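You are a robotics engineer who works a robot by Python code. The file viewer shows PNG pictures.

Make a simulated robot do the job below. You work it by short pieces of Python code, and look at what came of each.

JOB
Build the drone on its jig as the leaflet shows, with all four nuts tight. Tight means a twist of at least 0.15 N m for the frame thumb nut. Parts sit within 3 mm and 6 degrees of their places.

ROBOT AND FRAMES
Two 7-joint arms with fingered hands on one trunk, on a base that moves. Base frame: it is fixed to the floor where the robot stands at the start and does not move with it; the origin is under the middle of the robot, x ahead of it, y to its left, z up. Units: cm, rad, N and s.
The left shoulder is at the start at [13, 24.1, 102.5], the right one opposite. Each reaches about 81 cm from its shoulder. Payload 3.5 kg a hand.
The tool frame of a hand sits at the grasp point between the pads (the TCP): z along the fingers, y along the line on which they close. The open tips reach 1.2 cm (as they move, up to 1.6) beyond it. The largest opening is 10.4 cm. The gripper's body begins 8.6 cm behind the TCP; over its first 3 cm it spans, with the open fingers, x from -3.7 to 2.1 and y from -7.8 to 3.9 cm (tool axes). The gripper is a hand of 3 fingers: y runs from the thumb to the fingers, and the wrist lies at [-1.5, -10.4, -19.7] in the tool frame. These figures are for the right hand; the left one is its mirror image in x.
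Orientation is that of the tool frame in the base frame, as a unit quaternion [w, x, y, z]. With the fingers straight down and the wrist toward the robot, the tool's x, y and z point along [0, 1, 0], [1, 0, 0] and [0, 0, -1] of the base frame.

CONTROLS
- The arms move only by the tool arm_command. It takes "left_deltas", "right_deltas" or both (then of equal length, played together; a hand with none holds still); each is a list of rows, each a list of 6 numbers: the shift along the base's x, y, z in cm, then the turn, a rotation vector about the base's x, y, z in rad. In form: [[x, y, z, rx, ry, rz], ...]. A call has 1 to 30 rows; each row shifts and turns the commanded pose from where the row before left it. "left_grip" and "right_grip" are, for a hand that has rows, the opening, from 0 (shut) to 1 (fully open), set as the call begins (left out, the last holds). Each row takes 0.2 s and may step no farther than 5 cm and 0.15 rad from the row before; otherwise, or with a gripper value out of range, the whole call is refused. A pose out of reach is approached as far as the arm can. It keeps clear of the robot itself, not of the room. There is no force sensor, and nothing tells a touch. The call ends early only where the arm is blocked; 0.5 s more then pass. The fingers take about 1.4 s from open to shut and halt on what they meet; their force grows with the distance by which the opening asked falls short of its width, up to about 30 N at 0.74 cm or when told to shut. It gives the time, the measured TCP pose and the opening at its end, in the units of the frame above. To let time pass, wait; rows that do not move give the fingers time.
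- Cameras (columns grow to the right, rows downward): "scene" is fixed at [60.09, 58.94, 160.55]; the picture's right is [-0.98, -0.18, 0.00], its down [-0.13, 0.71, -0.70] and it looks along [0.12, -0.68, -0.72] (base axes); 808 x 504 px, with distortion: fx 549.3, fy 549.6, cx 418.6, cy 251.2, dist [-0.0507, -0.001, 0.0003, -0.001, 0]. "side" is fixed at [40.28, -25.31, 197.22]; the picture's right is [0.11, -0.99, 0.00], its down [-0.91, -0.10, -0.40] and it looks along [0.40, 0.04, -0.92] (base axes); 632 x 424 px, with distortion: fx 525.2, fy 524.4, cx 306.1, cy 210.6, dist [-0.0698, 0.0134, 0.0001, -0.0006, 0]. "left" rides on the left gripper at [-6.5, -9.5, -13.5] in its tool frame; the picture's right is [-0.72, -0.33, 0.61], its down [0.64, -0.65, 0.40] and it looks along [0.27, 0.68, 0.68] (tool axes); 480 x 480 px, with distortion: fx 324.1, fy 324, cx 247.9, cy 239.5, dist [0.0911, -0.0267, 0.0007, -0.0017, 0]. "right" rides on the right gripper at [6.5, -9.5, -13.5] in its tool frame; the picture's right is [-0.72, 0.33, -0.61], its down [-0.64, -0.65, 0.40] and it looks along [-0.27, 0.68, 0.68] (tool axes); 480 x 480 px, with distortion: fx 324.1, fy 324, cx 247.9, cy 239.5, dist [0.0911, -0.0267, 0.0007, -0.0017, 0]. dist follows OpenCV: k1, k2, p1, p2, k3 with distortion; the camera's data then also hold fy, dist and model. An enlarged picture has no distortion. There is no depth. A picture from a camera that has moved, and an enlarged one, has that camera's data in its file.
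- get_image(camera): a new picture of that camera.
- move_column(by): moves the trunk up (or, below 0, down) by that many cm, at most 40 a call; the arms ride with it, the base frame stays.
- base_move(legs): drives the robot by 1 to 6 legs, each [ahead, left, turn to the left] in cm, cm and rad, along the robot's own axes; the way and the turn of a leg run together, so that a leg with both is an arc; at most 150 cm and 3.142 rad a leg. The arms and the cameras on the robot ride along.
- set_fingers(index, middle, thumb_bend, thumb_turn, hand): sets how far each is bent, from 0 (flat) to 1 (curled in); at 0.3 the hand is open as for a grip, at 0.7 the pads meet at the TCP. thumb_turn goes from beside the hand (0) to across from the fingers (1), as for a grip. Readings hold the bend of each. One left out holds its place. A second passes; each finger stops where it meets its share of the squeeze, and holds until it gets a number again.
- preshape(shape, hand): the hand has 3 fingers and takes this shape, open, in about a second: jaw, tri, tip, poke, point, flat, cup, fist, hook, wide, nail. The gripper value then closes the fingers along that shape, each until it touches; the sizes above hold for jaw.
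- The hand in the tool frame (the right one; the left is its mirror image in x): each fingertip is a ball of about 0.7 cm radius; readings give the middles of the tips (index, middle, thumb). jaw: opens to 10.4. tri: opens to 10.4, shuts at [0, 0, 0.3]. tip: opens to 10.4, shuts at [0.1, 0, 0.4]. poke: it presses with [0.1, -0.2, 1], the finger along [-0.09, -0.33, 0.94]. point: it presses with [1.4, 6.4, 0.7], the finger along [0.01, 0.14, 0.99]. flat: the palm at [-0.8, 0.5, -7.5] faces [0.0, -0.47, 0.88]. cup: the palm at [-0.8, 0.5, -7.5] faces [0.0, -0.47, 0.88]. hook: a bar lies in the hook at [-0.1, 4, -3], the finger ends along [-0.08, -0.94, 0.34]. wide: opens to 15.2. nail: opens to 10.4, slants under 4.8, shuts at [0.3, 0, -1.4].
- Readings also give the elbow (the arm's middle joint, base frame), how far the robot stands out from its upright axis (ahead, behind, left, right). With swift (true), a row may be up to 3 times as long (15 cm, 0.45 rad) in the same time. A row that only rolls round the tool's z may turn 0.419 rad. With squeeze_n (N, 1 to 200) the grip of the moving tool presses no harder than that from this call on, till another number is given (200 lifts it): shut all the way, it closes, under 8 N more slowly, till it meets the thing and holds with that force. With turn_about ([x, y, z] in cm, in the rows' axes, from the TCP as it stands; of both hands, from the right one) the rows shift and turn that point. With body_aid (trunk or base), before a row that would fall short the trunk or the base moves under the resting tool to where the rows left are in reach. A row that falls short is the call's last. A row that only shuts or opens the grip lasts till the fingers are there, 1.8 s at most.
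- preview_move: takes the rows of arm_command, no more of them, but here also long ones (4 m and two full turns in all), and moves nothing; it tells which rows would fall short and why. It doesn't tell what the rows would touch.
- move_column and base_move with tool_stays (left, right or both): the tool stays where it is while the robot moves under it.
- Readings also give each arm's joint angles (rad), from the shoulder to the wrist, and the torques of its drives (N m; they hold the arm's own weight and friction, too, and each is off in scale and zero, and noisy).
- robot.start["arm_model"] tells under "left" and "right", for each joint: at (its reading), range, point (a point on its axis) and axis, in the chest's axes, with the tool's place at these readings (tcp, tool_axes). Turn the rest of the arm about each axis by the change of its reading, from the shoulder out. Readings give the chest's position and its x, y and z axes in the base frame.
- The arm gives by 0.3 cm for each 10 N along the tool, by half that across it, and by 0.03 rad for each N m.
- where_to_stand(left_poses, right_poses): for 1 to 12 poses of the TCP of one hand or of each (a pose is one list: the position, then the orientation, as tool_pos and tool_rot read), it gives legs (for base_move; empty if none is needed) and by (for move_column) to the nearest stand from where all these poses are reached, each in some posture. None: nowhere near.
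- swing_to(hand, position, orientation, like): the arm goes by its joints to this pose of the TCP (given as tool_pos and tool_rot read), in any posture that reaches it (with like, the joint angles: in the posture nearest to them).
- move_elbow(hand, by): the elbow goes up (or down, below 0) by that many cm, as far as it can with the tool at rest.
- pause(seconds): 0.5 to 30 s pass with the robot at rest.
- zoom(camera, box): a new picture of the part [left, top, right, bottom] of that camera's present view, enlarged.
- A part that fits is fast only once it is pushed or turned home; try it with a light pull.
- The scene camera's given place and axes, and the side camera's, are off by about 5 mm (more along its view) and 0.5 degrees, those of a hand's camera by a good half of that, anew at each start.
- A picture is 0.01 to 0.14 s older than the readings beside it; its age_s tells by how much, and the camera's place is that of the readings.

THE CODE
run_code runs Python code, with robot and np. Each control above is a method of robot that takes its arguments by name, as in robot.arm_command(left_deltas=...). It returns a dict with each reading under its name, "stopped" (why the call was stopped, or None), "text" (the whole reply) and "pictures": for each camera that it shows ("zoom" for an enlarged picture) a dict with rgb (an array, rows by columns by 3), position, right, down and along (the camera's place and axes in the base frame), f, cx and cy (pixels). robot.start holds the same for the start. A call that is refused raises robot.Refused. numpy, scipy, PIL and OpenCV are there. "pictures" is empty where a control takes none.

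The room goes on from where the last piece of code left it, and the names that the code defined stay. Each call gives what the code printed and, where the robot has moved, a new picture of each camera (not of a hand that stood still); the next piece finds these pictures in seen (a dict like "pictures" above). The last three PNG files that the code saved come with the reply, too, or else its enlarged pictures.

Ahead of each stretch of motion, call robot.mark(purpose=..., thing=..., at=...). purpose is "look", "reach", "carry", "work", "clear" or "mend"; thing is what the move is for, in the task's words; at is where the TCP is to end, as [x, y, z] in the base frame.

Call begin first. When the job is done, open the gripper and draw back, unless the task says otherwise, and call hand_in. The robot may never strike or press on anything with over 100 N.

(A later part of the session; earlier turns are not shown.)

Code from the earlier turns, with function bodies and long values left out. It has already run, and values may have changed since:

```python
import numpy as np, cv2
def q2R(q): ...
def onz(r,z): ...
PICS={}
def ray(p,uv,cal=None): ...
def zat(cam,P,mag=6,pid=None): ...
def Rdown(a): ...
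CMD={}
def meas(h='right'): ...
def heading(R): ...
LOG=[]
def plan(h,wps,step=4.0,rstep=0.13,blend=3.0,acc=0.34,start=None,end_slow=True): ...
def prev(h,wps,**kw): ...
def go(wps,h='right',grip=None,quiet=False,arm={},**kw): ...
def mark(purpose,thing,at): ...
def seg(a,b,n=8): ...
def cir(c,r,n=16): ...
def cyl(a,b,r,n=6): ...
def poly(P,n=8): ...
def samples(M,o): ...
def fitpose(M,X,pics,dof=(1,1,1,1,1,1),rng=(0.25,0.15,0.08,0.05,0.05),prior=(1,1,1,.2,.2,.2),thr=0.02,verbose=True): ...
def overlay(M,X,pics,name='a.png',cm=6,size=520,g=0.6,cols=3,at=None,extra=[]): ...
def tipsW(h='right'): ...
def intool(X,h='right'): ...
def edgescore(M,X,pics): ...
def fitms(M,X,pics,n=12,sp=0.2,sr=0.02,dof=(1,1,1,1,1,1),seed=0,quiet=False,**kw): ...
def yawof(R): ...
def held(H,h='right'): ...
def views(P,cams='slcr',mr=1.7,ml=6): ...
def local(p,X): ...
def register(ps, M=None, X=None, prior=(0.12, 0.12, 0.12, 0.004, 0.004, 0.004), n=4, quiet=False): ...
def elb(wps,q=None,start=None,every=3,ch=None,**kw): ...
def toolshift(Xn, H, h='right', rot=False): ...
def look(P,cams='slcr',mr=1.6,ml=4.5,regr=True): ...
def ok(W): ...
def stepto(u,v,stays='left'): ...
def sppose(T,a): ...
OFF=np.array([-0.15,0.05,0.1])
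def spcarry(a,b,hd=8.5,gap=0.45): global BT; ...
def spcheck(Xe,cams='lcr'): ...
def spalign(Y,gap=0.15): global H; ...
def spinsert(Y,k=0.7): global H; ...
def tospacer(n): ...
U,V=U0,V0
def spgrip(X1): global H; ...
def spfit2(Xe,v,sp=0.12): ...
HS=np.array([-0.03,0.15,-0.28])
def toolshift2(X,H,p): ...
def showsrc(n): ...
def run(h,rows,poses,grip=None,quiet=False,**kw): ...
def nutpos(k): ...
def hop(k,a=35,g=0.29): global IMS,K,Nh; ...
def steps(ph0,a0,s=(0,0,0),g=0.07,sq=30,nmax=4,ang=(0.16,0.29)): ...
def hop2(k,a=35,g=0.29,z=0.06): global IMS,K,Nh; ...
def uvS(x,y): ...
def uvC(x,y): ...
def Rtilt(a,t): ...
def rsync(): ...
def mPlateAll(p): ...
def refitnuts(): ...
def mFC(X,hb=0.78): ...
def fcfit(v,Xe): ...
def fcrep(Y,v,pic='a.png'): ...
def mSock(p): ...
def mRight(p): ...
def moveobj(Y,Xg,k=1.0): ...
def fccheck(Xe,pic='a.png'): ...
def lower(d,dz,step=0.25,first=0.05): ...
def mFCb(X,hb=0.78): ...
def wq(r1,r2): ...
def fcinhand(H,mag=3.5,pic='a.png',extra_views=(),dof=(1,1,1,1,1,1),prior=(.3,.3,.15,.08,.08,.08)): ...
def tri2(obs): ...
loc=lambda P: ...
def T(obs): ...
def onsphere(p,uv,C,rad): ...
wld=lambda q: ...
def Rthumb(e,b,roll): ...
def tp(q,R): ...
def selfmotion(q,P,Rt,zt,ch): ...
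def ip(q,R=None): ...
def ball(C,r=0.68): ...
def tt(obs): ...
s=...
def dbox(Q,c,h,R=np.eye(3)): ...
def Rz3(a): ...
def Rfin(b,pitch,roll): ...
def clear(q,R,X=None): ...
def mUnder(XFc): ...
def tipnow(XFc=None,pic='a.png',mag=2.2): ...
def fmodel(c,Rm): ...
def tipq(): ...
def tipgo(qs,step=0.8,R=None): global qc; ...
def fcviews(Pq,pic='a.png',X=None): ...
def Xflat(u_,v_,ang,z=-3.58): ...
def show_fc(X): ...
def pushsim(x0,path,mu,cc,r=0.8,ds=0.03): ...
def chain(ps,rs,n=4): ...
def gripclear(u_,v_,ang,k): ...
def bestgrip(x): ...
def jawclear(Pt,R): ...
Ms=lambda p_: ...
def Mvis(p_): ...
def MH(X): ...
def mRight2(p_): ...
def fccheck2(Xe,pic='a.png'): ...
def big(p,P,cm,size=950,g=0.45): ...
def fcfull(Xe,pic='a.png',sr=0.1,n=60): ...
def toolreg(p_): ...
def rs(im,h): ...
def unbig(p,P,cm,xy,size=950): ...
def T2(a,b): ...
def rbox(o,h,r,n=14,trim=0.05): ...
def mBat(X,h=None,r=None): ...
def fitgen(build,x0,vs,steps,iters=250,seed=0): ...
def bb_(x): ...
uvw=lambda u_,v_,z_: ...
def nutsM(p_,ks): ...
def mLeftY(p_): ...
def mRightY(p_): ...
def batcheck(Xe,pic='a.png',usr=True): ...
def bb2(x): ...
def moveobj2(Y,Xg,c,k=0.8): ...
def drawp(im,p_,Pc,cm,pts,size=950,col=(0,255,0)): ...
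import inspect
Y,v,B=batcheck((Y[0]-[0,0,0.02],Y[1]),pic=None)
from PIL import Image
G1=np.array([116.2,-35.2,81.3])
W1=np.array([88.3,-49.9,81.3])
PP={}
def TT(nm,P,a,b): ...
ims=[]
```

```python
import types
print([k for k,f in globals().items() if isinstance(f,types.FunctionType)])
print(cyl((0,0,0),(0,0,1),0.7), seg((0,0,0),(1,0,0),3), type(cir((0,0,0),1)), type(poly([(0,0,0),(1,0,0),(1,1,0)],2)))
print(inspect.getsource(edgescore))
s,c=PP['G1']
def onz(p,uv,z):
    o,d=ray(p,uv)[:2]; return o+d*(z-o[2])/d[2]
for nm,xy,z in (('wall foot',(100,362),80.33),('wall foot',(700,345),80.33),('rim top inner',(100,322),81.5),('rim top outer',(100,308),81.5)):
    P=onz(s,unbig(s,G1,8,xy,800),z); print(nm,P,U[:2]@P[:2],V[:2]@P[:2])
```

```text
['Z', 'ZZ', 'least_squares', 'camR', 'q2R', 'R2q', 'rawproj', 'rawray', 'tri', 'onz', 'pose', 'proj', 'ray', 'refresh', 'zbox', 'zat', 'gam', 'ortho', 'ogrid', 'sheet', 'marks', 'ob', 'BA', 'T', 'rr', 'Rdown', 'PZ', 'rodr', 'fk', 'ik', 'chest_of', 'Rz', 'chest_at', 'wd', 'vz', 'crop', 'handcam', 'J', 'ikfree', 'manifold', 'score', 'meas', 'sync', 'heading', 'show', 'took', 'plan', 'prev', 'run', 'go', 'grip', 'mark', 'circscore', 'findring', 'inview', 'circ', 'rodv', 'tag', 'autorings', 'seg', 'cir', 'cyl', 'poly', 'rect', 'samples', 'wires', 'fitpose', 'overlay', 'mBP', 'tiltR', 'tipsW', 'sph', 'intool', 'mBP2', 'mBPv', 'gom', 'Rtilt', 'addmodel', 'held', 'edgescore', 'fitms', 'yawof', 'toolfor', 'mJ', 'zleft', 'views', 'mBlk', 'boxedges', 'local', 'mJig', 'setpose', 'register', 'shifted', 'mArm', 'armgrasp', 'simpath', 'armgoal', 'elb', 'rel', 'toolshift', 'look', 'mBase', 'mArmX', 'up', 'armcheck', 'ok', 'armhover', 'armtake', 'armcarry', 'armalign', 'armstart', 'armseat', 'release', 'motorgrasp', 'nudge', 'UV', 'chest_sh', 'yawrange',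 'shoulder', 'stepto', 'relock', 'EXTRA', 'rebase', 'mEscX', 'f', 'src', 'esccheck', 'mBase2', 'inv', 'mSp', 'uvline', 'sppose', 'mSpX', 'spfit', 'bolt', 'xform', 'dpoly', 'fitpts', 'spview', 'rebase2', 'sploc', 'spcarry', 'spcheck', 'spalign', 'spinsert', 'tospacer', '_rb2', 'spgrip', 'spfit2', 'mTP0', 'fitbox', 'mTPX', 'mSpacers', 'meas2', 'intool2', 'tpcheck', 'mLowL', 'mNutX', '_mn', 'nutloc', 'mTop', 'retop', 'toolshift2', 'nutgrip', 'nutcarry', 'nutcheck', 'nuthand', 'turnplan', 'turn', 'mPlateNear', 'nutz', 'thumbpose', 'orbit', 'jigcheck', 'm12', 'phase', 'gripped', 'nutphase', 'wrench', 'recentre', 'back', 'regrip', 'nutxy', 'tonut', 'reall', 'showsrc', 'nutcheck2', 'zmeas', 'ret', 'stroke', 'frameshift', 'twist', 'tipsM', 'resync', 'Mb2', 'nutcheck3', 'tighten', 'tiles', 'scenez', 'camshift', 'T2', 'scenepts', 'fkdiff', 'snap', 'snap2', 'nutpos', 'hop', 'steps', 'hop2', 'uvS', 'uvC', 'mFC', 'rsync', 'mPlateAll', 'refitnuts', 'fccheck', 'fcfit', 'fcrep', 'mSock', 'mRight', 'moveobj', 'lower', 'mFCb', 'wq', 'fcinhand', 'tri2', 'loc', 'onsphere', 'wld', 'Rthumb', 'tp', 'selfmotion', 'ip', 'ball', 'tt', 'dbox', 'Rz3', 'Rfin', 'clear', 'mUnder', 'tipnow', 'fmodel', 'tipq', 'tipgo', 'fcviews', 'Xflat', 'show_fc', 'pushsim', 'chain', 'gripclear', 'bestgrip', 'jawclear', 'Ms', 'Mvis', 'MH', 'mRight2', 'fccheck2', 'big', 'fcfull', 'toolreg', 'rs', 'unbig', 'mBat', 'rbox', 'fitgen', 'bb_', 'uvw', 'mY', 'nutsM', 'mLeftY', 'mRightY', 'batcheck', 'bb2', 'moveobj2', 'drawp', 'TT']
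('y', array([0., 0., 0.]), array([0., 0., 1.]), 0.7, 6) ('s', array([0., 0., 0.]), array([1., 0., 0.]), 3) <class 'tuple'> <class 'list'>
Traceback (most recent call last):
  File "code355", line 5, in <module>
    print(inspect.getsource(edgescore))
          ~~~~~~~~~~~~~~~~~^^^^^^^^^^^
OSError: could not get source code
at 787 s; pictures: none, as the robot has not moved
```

```python
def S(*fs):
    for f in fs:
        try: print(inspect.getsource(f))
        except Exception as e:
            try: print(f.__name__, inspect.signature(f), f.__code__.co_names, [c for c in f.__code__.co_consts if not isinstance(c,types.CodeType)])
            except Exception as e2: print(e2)
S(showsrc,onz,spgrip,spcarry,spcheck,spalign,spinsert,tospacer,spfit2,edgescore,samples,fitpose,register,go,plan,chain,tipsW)
```

```text
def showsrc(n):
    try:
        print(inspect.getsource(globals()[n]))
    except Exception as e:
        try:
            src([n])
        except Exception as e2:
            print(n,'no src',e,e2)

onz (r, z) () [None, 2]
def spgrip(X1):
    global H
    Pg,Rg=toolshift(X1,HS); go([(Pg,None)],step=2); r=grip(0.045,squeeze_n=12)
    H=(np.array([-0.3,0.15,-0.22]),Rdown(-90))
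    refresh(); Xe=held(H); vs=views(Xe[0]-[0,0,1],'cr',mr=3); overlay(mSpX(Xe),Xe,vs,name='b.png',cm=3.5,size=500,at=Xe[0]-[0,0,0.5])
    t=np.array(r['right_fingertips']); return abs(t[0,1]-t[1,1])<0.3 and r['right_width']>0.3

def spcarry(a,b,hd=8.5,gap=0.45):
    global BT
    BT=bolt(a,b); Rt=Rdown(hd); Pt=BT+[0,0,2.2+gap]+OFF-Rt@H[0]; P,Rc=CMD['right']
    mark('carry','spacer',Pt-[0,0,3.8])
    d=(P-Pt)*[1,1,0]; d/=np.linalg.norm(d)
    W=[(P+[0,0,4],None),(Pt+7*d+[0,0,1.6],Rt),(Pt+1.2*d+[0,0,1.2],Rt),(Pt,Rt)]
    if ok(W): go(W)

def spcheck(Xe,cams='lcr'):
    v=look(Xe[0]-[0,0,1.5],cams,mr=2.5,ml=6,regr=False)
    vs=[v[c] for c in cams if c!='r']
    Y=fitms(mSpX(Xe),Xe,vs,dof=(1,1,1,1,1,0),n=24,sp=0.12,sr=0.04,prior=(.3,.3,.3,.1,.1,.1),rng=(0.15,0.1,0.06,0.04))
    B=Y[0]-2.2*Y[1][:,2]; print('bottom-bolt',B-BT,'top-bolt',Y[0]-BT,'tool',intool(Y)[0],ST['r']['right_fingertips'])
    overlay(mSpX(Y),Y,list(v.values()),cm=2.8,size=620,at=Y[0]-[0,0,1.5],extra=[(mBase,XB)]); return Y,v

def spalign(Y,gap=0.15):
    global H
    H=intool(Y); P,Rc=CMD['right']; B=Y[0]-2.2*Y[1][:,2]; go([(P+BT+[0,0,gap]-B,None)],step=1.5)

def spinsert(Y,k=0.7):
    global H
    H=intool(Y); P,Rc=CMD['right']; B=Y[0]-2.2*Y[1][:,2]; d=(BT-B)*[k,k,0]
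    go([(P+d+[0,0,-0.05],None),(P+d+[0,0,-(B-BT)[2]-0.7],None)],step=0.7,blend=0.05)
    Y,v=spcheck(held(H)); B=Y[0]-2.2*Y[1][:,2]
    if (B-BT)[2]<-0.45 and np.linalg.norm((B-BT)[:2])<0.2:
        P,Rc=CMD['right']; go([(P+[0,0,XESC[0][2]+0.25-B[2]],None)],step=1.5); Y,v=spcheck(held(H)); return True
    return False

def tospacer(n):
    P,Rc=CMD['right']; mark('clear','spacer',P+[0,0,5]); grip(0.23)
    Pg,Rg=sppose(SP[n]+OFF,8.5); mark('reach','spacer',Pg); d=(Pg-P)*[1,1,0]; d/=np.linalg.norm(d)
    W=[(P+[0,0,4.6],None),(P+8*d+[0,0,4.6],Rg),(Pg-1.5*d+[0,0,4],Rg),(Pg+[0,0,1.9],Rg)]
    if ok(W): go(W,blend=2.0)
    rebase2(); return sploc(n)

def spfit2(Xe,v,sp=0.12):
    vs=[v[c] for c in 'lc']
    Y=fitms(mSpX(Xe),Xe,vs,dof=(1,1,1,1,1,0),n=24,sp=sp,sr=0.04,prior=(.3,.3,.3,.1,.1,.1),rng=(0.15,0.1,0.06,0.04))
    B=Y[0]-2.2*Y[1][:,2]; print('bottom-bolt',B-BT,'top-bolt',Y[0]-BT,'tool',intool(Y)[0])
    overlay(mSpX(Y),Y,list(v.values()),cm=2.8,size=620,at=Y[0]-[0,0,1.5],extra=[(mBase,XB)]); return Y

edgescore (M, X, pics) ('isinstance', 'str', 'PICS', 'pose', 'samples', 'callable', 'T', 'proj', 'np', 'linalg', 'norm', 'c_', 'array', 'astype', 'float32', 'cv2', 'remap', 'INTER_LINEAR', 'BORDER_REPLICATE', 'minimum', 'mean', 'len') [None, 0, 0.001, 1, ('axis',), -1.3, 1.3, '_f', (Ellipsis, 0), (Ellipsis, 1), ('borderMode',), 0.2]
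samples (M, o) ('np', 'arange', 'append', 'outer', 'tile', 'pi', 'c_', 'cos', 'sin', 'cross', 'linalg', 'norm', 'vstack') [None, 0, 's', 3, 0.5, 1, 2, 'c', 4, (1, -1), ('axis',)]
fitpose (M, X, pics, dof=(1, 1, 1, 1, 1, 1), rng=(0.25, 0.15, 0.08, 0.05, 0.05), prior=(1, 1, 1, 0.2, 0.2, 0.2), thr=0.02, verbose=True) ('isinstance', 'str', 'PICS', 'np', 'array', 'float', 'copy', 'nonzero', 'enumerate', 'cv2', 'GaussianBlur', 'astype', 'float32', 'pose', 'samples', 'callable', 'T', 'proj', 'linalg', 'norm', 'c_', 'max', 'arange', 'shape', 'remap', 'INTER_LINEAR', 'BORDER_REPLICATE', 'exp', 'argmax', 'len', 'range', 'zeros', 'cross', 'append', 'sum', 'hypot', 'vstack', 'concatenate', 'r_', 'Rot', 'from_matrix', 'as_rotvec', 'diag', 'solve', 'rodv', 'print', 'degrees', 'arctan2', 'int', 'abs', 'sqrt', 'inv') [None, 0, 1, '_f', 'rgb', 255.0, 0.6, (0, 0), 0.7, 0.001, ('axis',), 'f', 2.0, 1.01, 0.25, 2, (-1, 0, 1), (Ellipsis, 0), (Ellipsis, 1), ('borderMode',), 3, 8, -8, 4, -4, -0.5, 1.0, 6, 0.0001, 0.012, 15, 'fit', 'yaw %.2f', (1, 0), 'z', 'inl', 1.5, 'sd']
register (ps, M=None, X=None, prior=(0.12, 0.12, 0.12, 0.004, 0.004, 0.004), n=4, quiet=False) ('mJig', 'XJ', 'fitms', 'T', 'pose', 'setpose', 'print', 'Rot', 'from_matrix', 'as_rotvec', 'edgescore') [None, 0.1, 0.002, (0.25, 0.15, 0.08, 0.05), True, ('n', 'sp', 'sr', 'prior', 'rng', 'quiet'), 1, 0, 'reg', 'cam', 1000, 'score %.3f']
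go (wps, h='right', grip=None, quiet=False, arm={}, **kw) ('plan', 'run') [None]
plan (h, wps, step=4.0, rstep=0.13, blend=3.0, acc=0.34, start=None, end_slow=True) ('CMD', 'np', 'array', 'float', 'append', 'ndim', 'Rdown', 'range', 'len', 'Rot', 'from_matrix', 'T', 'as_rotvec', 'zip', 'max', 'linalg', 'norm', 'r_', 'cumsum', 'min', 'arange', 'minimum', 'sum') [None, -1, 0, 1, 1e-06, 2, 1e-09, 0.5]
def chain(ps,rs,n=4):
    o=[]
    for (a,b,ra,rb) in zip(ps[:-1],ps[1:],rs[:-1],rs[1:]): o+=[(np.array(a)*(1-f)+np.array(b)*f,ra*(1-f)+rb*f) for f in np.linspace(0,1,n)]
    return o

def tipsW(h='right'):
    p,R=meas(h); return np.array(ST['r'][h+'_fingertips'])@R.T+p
at 787 s; pictures: none, as the robot has not moved
```

```python
print('HS',HS,'OFF',OFF); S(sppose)
def revol(o,prof,rings,n=8,na=10):
    # prof: list of (r,z); silhouettes of the faces and the visible arcs of the chosen rings
    o=np.array(o,float); rho=np.hypot(o[0],o[1]); ph=np.arctan2(o[1],o[0]); M=[]; half=[]
    for (r0,z0),(r1,z1) in zip(prof[:-1],prof[1:]):
        if abs(z1-z0)<1e-6: half.append(np.pi if (o[2]>z0)==(r1<r0) else 0.); continue
        c=(r0+(r1-r0)*(o[2]-z0)/(z1-z0))/rho; h=np.arccos(np.clip(c,-1,1)); half.append(h)
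        if abs(c)<1:
            for s_ in(1,-1):
                e=np.array([np.cos(ph+s_*h),np.sin(ph+s_*h),0]); M.append(seg(tuple(r0*e+[0,0,z0]),tuple(r1*e+[0,0,z1]),max(2,int(n*np.hypot(z1-z0,r1-r0)))))
    for i in rings:
        h=max(half[max(i-1,0)],half[min(i,len(half)-1)]); r_,z_=prof[i]; k=max(4,int(na*h/1.57*(0.5 if r_<0.4 else 1)))
        pts=[(r_*np.cos(ph+t),r_*np.sin(ph+t),z_) for t in np.linspace(-h,h,k+1)]
        M+=[seg(a,b,1) for a,b in zip(pts[:-1],pts[1:])]
    return M
SS=np.array([0.72,1.4,2.1,2.8,3.5,4.2,4.95,5.65,6.35])
# hub: r,h1,h2,r2,h3,r3 ; blade z ; half chords ; twists
PX=np.r_[0.70,1.0,1.3,0.65,1.9,0.24, 0.5, [0.42,0.66,0.78,0.80,0.76,0.68,0.55,0.40,0.12], 30,10]
def blade(x,hand):
    zb=x[6]; hc=x[7:16]; tw=np.radians(x[16]+(x[17]-x[16])*(SS-SS[0])/(SS[-1]-SS[0]))*hand; M=[]
    for sg in(1,-1):
        for e in(1,-1):
            pts=[(sg*s_,sg*e*h*np.cos(t),zb+e*h*np.sin(t)) for s_,h,t in zip(SS,hc,tw)]
            M+=[seg(a,b,2) for a,b in zip(pts[:-1],pts[1:])]
        M.append(seg((sg*SS[-1],-hc[-1],zb),(sg*SS[-1],hc[-1],zb),3))
    return M
def mProp(X,hand,x=None,hub=True,bl=True,na=10,n=8):
    x=PX if x is None else x; Bm=blade(x,hand) if bl else []
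    prof=[(x[0],0),(x[0],x[1]),(x[3],x[1]+0.02),(x[3],x[2]),(x[5],x[4]),(0,x[4])]
    return lambda p_:Bm+(revol(local(p_,X),prof,(0,1,3,4),n,na) if hub else [])
XP={'G1':(np.array([116.5,-35.22,80.33]),Rz3(-80.86)),'W1':(np.array([88.41,-50.09,80.28]),Rz3(-82.2))}
for nm in XP:
    for hand in(1,-1): print(nm,hand,end=' '); X=fitms(mProp(XP[nm],hand),XP[nm],PP[nm],dof=(1,1,1,0,0,1),n=6,sp=0.05,sr=0.005); print(edgescore(mProp(X,hand),X,PP[nm]))
s,c=PP['G1']
print(ray(s,(100,100)))
```

```text
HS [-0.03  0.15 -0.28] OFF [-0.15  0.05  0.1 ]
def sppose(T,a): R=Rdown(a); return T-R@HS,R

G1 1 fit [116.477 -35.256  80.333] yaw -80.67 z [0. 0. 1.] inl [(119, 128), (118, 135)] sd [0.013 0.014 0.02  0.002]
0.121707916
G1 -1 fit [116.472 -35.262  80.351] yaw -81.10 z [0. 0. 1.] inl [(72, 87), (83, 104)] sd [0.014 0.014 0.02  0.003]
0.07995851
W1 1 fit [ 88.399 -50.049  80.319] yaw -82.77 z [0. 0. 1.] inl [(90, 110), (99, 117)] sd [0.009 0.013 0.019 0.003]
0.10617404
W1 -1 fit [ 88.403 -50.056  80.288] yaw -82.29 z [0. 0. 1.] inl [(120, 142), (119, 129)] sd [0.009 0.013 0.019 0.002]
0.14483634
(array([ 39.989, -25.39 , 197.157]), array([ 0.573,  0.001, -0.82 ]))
at 787 s; pictures: none, as the robot has not moved
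```

```python
HAND={'G1':1,'W1':-1,'G2':1,'W2':-1}
for nm in ('G1','W1'): XP[nm]=fitms(mProp(XP[nm],HAND[nm]),XP[nm],PP[nm],dof=(1,1,1,0,0,1),n=6,sp=0.05,sr=0.005)
def tot(x): return sum(edgescore(mProp(XP[nm],HAND[nm],x),XP[nm],PP[nm]) for nm in ('G1','W1'))
rg=np.random.default_rng(0); st=np.r_[0.02,0.05,0.05,0.02,0.05,0.02,0.04,[0.03]*9,3,2]
import time; t0=time.time()
for rep in range(2):
    sc=tot(PX)
    for s_ in (1,0.4,0.15):
        for i in range(150):
            x=PX+rg.normal(size=len(PX))*st*s_*(rg.random(len(PX))<0.2); v_=tot(x)
            if v_>sc: PX,sc=x,v_
    for nm in ('G1','W1'): XP[nm]=fitms(mProp(XP[nm],HAND[nm]),XP[nm],PP[nm],dof=(1,1,1,0,0,1),n=4,sp=0.03,sr=0.003)
    print(PX,sc,time.time()-t0)
overlay(mProp(XP['G1'],1),XP['G1'],PP['G1'],name='a.png',cm=3.5,size=900,cols=2,at=XP['G1'][0]+[0,0,0.8])
overlay(mProp(XP['W1'],-1),XP['W1'],PP['W1'],name='b.png',cm=3.5,size=900,cols=2,at=XP['W1'][0]+[0,0,0.8])
for nm,xy,z in (('wall foot',(100,362),80.33),('wall foot',(700,345),80.33),('rim top inner',(100,322),81.5),('rim top outer',(100,308),81.5)):
    P=onz(ray(s,unbig(s,G1,8,xy,800)),z); print(nm,P,U[:2]@P[:2],V[:2]@P[:2])
```

```text
fit [116.477 -35.256  80.333] yaw -80.67 z [0. 0. 1.] inl [(119, 128), (118, 135)] sd [0.013 0.014 0.02  0.002]
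fit [ 88.403 -50.056  80.288] yaw -82.29 z [0. 0. 1.] inl [(120, 142), (119, 129)] sd [0.009 0.013 0.019 0.002]
fit [116.472 -35.243  80.338] yaw -80.70 z [0. 0. 1.] inl [(126, 130), (121, 131)] sd [0.012 0.014 0.019 0.002]
fit [ 88.4   -50.059  80.297] yaw -82.29 z [0. 0. 1.] inl [(127, 132), (122, 129)] sd [0.008 0.012 0.018 0.002]
[ 0.671  0.873  1.3    0.671  1.888  0.295  0.484  0.391  0.633  0.721  0.765  0.724  0.665  0.535  0.412  0.112 30.403  7.509] 0.29099393 7.614969253540039
fit [116.458 -35.226  80.36 ] yaw -80.68 z [0. 0. 1.] inl [(126, 136), (120, 132)] sd [0.012 0.013 0.018 0.002]
fit [ 88.402 -50.06   80.295] yaw -82.26 z [0. 0. 1.] inl [(128, 132), (123, 131)] sd [0.008 0.012 0.017 0.002]
[ 0.685  0.873  1.29   0.687  1.888  0.295  0.484  0.379  0.637  0.716  0.753  0.722  0.665  0.534  0.435  0.115 29.369  6.633] 0.29256022 16.244044542312622
wall foot [117.047 -29.321  80.33 ] 46.29959245698353 111.42757142517414
wall foot [118.797 -41.124  80.33 ] 58.23135756717684 111.4133827765344
rim top inner [117.2   -29.211  81.5  ] 46.213354783754035 111.5954216678898
rim top outer [117.525 -29.186  81.5  ] 46.23681076723417 111.92047070007659
at 787 s; pictures: a.png, b.png
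```

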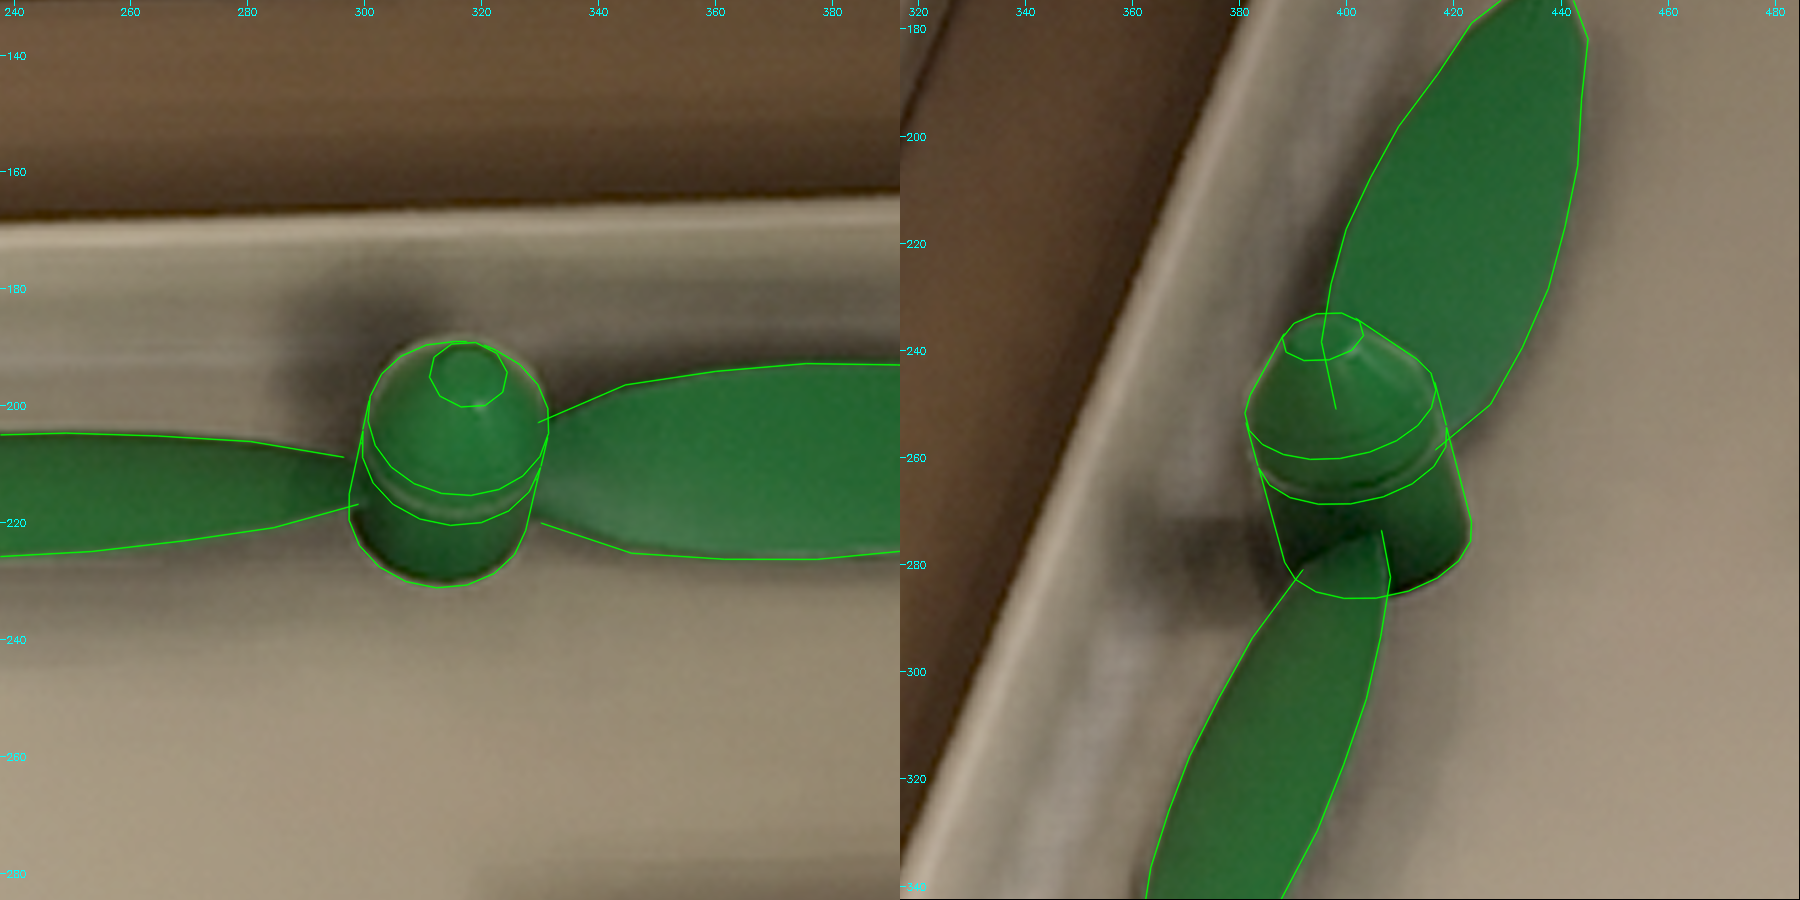

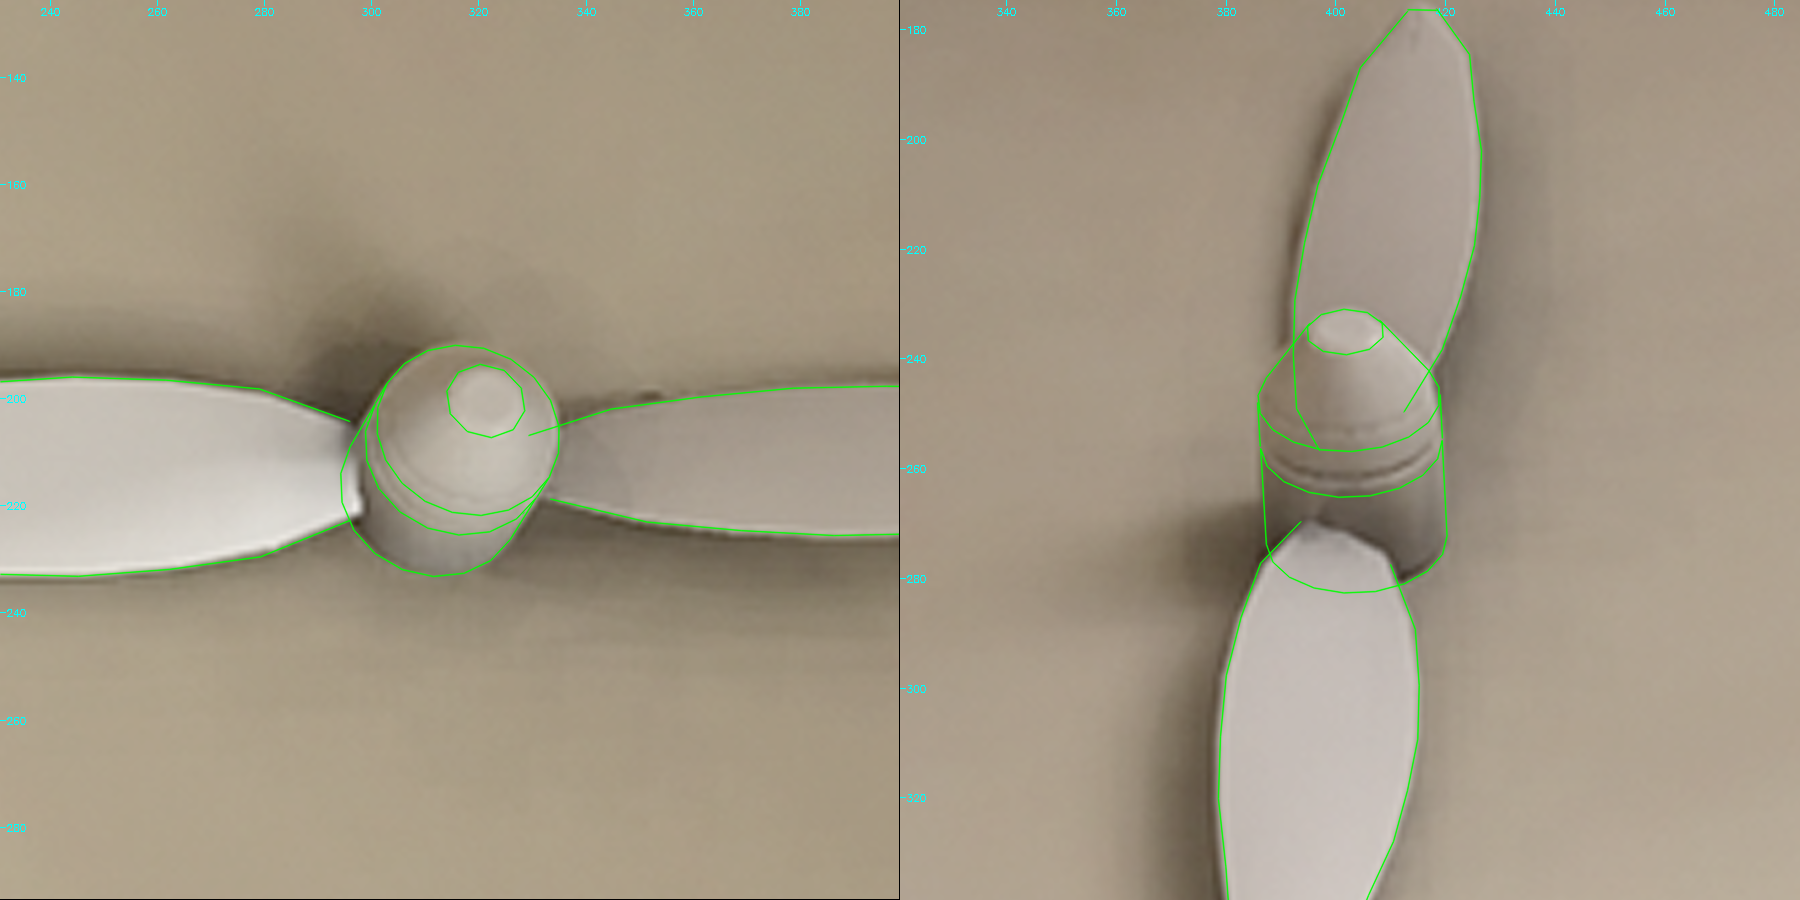

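```python
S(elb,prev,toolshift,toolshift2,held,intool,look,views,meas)
HP=np.array([-0.2,0.13,1.4])
def ppose(X,a=None):
    R=Rdown(yawof(X[1])+90 if a is None else a); return X[0]+OFF-R@HP,R
Pg,Rg=ppose(XP['W1']); P,Rc=CMD['right']; print(Pg,P)
d=(Pg-P)*[1,1,0]; d/=np.linalg.norm(d)
Wr=[(P+[0,0,4.2],None),(P+16*d+[0,0,4.2],Rg),(Pg-2*d+[0,0,4.5],Rg),(Pg+[0,0,2.1],Rg)]
Ms=wld((-10.6,10.6,1.8))
for a in (-36.8,143.2):
    print(a, ok(Wr+[(Pg,Rg),(Pg+[0,0,10],Rg),((Pg+Ms)/2*[1,1,0]+[0,0,95],Rdown((a+8)/2)),(Ms+[0,0,3],Rdown(a)),(Ms,Rdown(a))]))
```

```text
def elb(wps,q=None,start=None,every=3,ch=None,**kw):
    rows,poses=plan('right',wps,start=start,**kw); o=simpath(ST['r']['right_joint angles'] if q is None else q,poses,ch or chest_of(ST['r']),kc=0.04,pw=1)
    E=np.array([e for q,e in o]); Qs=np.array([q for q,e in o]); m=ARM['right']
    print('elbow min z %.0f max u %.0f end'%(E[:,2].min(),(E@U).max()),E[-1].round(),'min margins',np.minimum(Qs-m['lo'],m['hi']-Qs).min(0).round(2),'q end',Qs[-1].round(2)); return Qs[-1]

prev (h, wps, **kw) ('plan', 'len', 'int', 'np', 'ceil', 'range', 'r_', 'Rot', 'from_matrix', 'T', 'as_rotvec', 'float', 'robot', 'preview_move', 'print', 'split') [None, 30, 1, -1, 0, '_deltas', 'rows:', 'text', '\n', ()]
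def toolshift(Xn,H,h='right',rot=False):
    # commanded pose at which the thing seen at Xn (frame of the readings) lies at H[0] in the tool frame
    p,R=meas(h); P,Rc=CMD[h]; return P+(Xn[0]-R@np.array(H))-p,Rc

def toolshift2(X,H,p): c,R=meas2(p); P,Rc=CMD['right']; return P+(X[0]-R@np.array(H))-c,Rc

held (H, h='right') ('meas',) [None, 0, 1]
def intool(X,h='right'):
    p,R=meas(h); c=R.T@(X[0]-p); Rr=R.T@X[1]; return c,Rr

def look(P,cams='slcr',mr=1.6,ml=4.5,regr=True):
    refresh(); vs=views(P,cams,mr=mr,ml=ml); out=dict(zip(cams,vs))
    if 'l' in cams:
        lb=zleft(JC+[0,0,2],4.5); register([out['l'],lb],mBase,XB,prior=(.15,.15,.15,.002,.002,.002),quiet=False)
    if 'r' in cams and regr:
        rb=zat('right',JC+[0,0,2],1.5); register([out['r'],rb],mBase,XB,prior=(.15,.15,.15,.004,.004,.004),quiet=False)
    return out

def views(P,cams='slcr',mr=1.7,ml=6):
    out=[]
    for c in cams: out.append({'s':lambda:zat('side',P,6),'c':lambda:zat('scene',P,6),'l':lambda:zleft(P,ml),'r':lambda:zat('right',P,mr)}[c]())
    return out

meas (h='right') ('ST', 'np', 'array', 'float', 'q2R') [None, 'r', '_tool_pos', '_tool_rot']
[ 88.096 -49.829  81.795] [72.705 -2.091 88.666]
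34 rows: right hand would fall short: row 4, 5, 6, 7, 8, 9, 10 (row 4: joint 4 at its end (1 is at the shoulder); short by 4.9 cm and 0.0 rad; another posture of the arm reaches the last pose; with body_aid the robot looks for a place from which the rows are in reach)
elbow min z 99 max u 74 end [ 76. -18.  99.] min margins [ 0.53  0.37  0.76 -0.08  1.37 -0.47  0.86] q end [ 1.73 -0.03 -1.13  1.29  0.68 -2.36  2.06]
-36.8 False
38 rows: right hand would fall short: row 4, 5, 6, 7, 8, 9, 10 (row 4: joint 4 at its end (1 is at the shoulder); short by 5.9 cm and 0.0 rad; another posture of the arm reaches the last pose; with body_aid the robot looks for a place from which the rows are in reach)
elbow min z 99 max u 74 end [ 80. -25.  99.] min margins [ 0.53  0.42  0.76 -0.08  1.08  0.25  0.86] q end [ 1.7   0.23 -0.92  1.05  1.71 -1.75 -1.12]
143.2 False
at 787 s; pictures: scene, side
```

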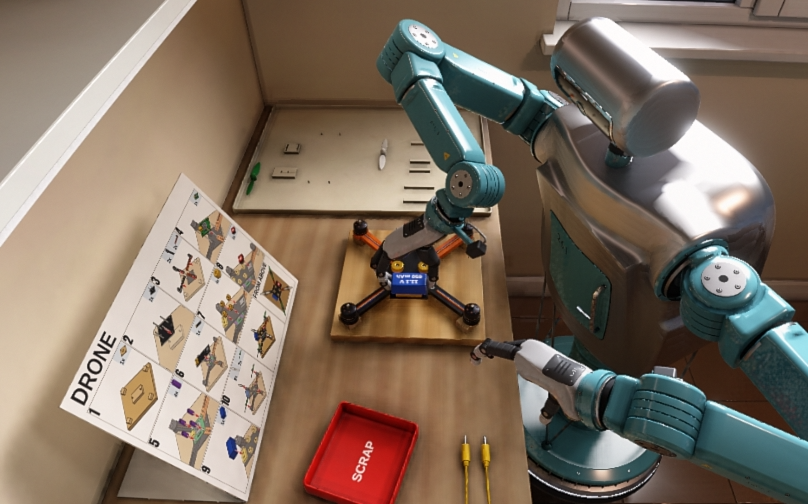

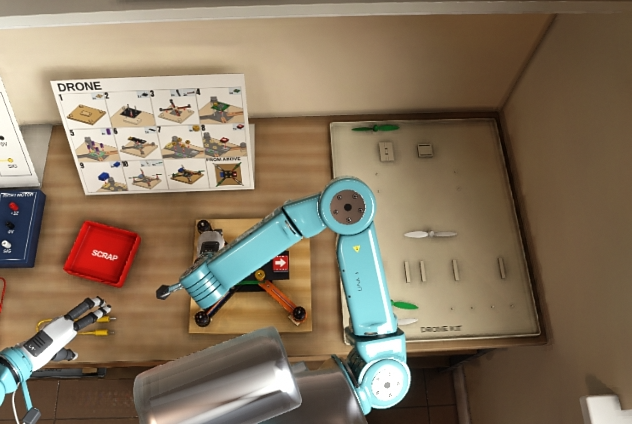

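```python
Wr=[(P+[0,0,4.4],None),(uvw(26,80,93.5),Rg),(uvw(45,85,92),Rg),(uvw(59.5,81,86.5),Rg),(Pg+[0,0,2.1],Rg)]
for a in (-36.8,143.2):
    print(a, ok(Wr+[(Pg,Rg),(Pg+[0,0,5],Rg),(uvw(45,85,93),Rdown(8+(a-8)*0.25)),(uvw(20,84,94),Rdown(8+(a-8)*0.85)),(Ms+[0,0,3],Rdown(a)),(Ms,Rdown(a))]))
print(ok(Wr))
```

```text
34 rows: every row is in reach
elbow min z 99 max u 74 end [ 76. -18.  99.] min margins [ 0.53  0.37  0.76  0.2   1.37 -0.43  0.86] q end [ 1.73 -0.03 -1.12  1.29  0.66 -2.37  2.05]
-36.8 True
38 rows: every row is in reach
elbow min z 99 max u 74 end [ 80. -25.  99.] min margins [0.53 0.42 0.76 0.2  1.06 0.24 0.86] q end [ 1.7   0.23 -0.91  1.05  1.7  -1.75 -1.12]
143.2 True
17 rows: every row is in reach
elbow min z 102 max u 74 end [ 54. -67. 103.] min margins [0.53 0.42 0.76 0.2  1.37 0.32 0.86] q end [ 1.84  2.15 -1.5   2.24  1.27 -1.02  0.59]
True
at 787 s; pictures: scene, side
```

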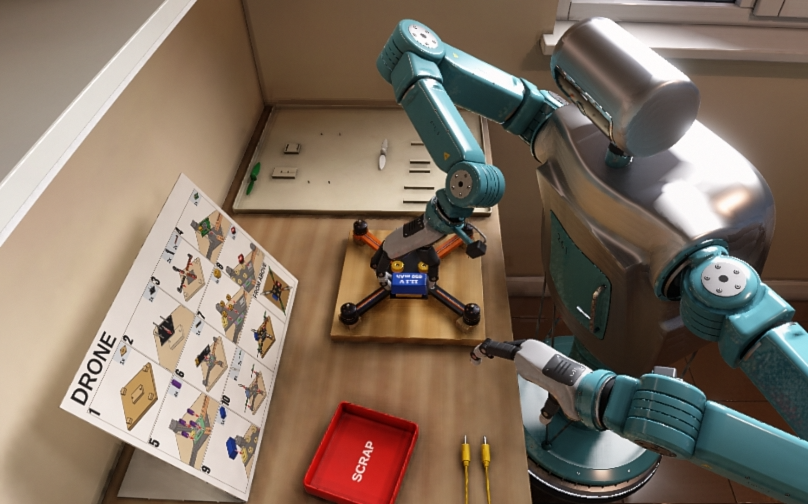

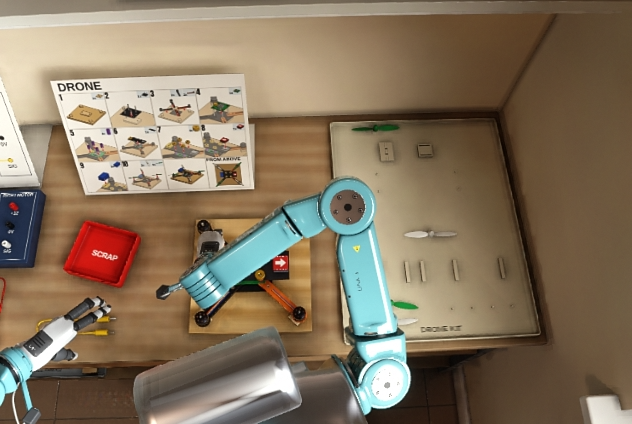

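```python
last=None
for r in LOG:
    if 'right_tool_pos' not in r: continue
    p_=np.array(r['right_tool_pos']); e=np.array(r['right_elbow'])
    if last is None or np.linalg.norm(p_-last)>14:
        print('t %.0f tcp u%.0f v%.0f z%.0f a %.0f | elbow u%.1f v%.1f z%.0f'%(r['time_s'],U@p_,V@p_,p_[2],heading(q2R(r['right_tool_rot'])),U@e,V@e,e[2]),r['robot x, y, heading'],np.round(r['right_joint angles'],2))
    last=p_
```

```text
t 3 tcp u44 v46 z98 a -30 | elbow u54.7 v17.8 z105 [-0.16, -0.0, -0.003] [ 1.96  1.22 -1.1   2.1   1.21 -1.88  1.22]
t 5 tcp u45 v85 z98 a 1 | elbow u69.0 v66.4 z105 [27.43, -27.36, 0.54] [ 1.96  1.22 -1.1   2.09  1.21 -1.87  1.22]
t 8 tcp u76 v96 z88 a -42 | elbow u73.4 v61.7 z103 [27.47, -27.39, 0.542] [ 1.73  1.44 -1.18  1.28  0.96 -1.51  1.05]
t 43 tcp u18 v73 z87 a 141 | elbow u57.3 v68.8 z118 [27.47, -27.39, 0.542] [-0.49  2.48  0.52  2.34  2.33  0.32 -1.65]
t 53 tcp u73 v84 z90 a 6 | elbow u73.5 v45.8 z109 [27.91, -22.9, 0.54] [ 1.44  2.09 -1.13  1.74  1.7  -0.93  0.16]
t 63 tcp u12 v79 z90 a 143 | elbow u42.8 v75.9 z100 [27.91, -22.9, 0.54] [ 1.72  0.43 -1.03  1.37  1.85 -1.63 -1.  ]
t 76 tcp u54 v84 z84 a 9 | elbow u73.1 v52.6 z107 [27.91, -22.9, 0.54] [ 1.41  1.85 -1.16  2.24  1.12 -1.04  0.97]
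t 81 tcp u25 v80 z90 a 54 | elbow u59.1 v71.5 z99 [27.91, -22.9, 0.54] [ 1.57  0.99 -0.91  2.22  1.24 -1.51  0.72]
t 92 tcp u43 v100 z83 a -86 | elbow u47.8 v75.7 z105 [27.91, -22.89, 0.54] [ 2.    0.62 -1.8   0.9   1.25 -1.92  2.23]
t 99 tcp u11 v66 z90 a 55 | elbow u43.8 v73.3 z114 [27.91, -22.9, 0.54] [ 2.34  0.45 -1.68  2.31  1.28 -1.3   1.54]
t 102 tcp u37 v92 z85 a 14 | elbow u63.9 v68.0 z106 [27.92, -22.9, 0.54] [ 2.2   1.19 -1.88  1.99  1.08 -1.24  1.2 ]
t 111 tcp u8 v62 z91 a 144 | elbow u41.6 v75.2 z107 [27.91, -22.9, 0.54] [ 2.05  0.41 -1.49  1.82  2.13 -1.14 -0.6 ]
t 122 tcp u63 v81 z95 a 45 | elbow u73.8 v49.2 z101 [27.92, -22.89, 0.54] [ 2.14  1.94 -1.31  1.81  1.83 -1.47 -0.33]
t 126 tcp u61 v65 z95 a 45 | elbow u71.3 v33.0 z101 [11.89, -22.42, 0.538] [ 2.14  1.94 -1.31  1.81  1.83 -1.47 -0.33]
t 136 tcp u29 v63 z91 a -16 | elbow u54.5 v55.7 z110 [11.88, -22.42, 0.538] [ 2.3   0.92 -1.68  2.33  1.34 -1.9   2.14]
t 149 tcp u56 v78 z93 a -26 | elbow u65.9 v46.4 z105 [11.89, -22.42, 0.538] [ 2.41  1.44 -1.82  1.74  1.07 -1.62  1.21]
t 153 tcp u58 v94 z93 a -26 | elbow u69.0 v62.3 z105 [27.58, -22.8, 0.534] [ 2.41  1.44 -1.82  1.75  1.07 -1.62  1.21]
t 162 tcp u18 v73 z90 a 8 | elbow u45.4 v73.5 z114 [27.59, -22.81, 0.534] [ 2.31  0.49 -1.71  2.22  1.36 -1.73  2.08]
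t 171 tcp u65 v109 z85 a -10 | elbow u60.4 v70.6 z104 [27.59, -22.8, 0.534] [ 2.03  1.06 -1.79  0.67  1.46 -0.96  0.39]
t 178 tcp u16 v75 z91 a 54 | elbow u51.8 v73.1 z111 [27.59, -22.81, 0.534] [ 2.26  0.73 -1.69  2.19  1.29 -1.22  1.17]
t 186 tcp u45 v90 z90 a 9 | elbow u68.3 v63.5 z105 [27.59, -22.8, 0.534] [ 2.25  1.39 -1.72  2.02  1.17 -1.39  1.03]
t 189 tcp u42 v77 z90 a 9 | elbow u65.5 v49.6 z105 [13.4, -22.56, 0.536] [ 2.25  1.39 -1.72  2.03  1.17 -1.39  1.03]
t 195 tcp u21 v75 z91 a 9 | elbow u50.0 v59.8 z110 [13.39, -22.56, 0.536] [ 2.19  0.75 -1.7   1.87  1.17 -1.53  1.5 ]
t 202 tcp u47 v71 z84 a 9 | elbow u69.3 v42.7 z102 [13.39, -22.56, 0.536] [ 2.07  1.68 -1.69  2.26  1.05 -1.27  1.03]
t 207 tcp u21 v70 z91 a 9 | elbow u49.7 v59.6 z108 [13.39, -22.56, 0.536] [ 2.09  0.76 -1.56  2.04  1.13 -1.68  1.6 ]
t 214 tcp u52 v79 z84 a 9 | elbow u68.4 v44.7 z103 [13.39, -22.56, 0.536] [ 1.92  1.59 -1.57  1.88  1.16 -1.12  0.76]
t 219 tcp u16 v70 z91 a 9 | elbow u45.5 v61.1 z108 [13.39, -22.56, 0.536] [ 2.06  0.62 -1.55  1.94  1.12 -1.71  1.64]
t 229 tcp u72 v71 z84 a 9 | elbow u71.5 v32.8 z100 [13.39, -22.56, 0.536] [ 2.1   2.02 -1.64  1.64  1.48 -1.06  0.01]
t 237 tcp u18 v73 z90 a 9 | elbow u47.6 v60.8 z106 [13.39, -22.56, 0.536] [ 2.05  0.68 -1.54  1.9   1.09 -1.67  1.53]
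t 244 tcp u46 v78 z84 a 9 | elbow u66.6 v47.4 z103 [13.39, -22.56, 0.536] [ 1.89  1.49 -1.54  1.96  1.08 -1.19  0.94]
t 249 tcp u21 v75 z90 a 9 | elbow u50.0 v60.6 z106 [13.39, -22.56, 0.536] [ 2.06  0.76 -1.55  1.88  1.09 -1.61  1.46]
t 350 tcp u52 v71 z84 a 9 | elbow u70.3 v38.9 z99 [13.39, -22.56, 0.536] [ 2.5   1.84 -2.1   2.17  1.04 -1.25  0.78]
t 355 tcp u16 v70 z90 a 35 | elbow u49.8 v58.3 z114 [13.39, -22.56, 0.536] [ 2.36  0.72 -1.94  1.99  1.26 -1.14  1.28]
t 438 tcp u60 v76 z84 a 70 | elbow u68.9 v43.6 z102 [13.39, -22.56, 0.536] [ 2.39  1.64 -2.    1.29  2.08 -1.31 -1.08]
t 443 tcp u21 v70 z90 a 35 | elbow u54.5 v57.1 z112 [13.39, -22.56, 0.536] [ 2.41  0.89 -1.92  2.11  1.26 -1.19  1.23]
t 547 tcp u74 v60 z84 a -54 | elbow u70.8 v26.2 z98 [13.38, -22.56, 0.536] [ 2.18  2.24 -1.66  2.15  0.86 -1.64  1.3 ]
t 553 tcp u16 v75 z90 a 34 | elbow u49.3 v60.3 z107 [13.39, -22.56, 0.536] [ 2.09  0.74 -1.61  1.82  1.18 -1.3   1.08]
t 677 tcp u81 v60 z84 a 1 | elbow u68.7 v26.0 z91 [13.39, -22.56, 0.536] [ 2.53  2.36 -1.62  1.88  1.02 -1.41 -0.18]
t 684 tcp u27 v71 z90 a 99 | elbow u62.1 v52.8 z108 [13.39, -22.56, 0.536] [ 2.32  1.22 -1.9   2.    1.82 -0.88 -0.56]
t 706 tcp u42 v80 z84 a 120 | elbow u55.1 v57.9 z98 [13.39, -22.56, 0.536] [ 1.55  0.92 -0.79  0.91  1.77 -1.87 -1.52]
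t 765 tcp u46 v83 z94 a 8 | elbow u63.9 v50.7 z109 [13.39, -22.56, 0.536] [ 2.55  1.28 -2.06  1.67  1.31 -1.24  0.8 ]
t 768 tcp u48 v98 z94 a 8 | elbow u66.6 v65.5 z109 [28.94, -22.25, 0.541] [ 2.55  1.28 -2.06  1.67  1.31 -1.24  0.8 ]
t 778 tcp u13 v72 z91 a 10 | elbow u38.9 v71.4 z119 [28.95, -22.25, 0.541] [ 2.48  0.26 -1.82  2.07  1.5  -1.58  2.12]
at 787 s; pictures: none, as the robot has not moved
```

```python
P,Rc=CMD['right']
mark('clear','blue battery',P+[0,0,5])
run('right',[[0,0,0.45,0,0,0],[0,0,0.3,0,0,0]],[(P,Rc),(P+[0,0,.45],Rc),(P+[0,0,.75],Rc)],quiet=True)
P,Rc=CMD['right']
run('right',[[0,0,0,0,0,0],[0,0,0.1,0,0,0],[0,0,0.8,0,0,0],[0,0,1.8,0,0,0],[0,0,1.3,0,0,0]],[(P+[0,0,z_],Rc) for z_ in (0,0,.1,.9,2.7,4.0)],0.72)
Pg,Rg=ppose(XP['W1']); mark('reach','white propeller',Pg)
stepto(40.5,45.8)
Y,v,B=batcheck(Y,pic='a.png',usr=False)
```

```text
t 789.5 right [72.68 -2.06 93.26] a 8.6 z [-0.024 -0.    -1.   ] w 7.48 | meas-cmd [-0.025  0.031 -0.156] [-3.355  1.28  -1.858] | elbow [76.01, -29.19, 119.15] q [2.515, 0.288, -1.778, 2.051, 1.557, -1.593, 2.082] 
stand [27.66, -19.23, 0.535] [40.536 45.89 ] [54.32, 18.65, 95.18] None
t 790.9 right [71.69  1.28 93.33] a 8.8 z [-0.024 -0.    -1.   ] w 7.48 | meas-cmd [0. 0. 0.] [0. 0. 0.] | elbow [75.14, -26.04, 119.34] q [2.515, 0.288, -1.778, 2.051, 1.557, -1.595, 2.082] 
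reg left [ 0.134 -0.052 -0.042] [ 0.359  3.578 -1.907] score 0.134
reg right [ 0.132 -0.091 -0.146] [-7.018  2.984 11.325] score 0.148
fit [72.734 -2.093 90.237] yaw -81.75 z [-0.007  0.003  1.   ] inl [(36, 44), (43, 44)] sd [0.013 0.022 0.014 0.012 0.005 0.008]
blade tips - slots [-0.002 -0.041 -0.658] turn [ 0.359 -0.235  0.041]
at 791 s; pictures: scene, right, side, a.png
```

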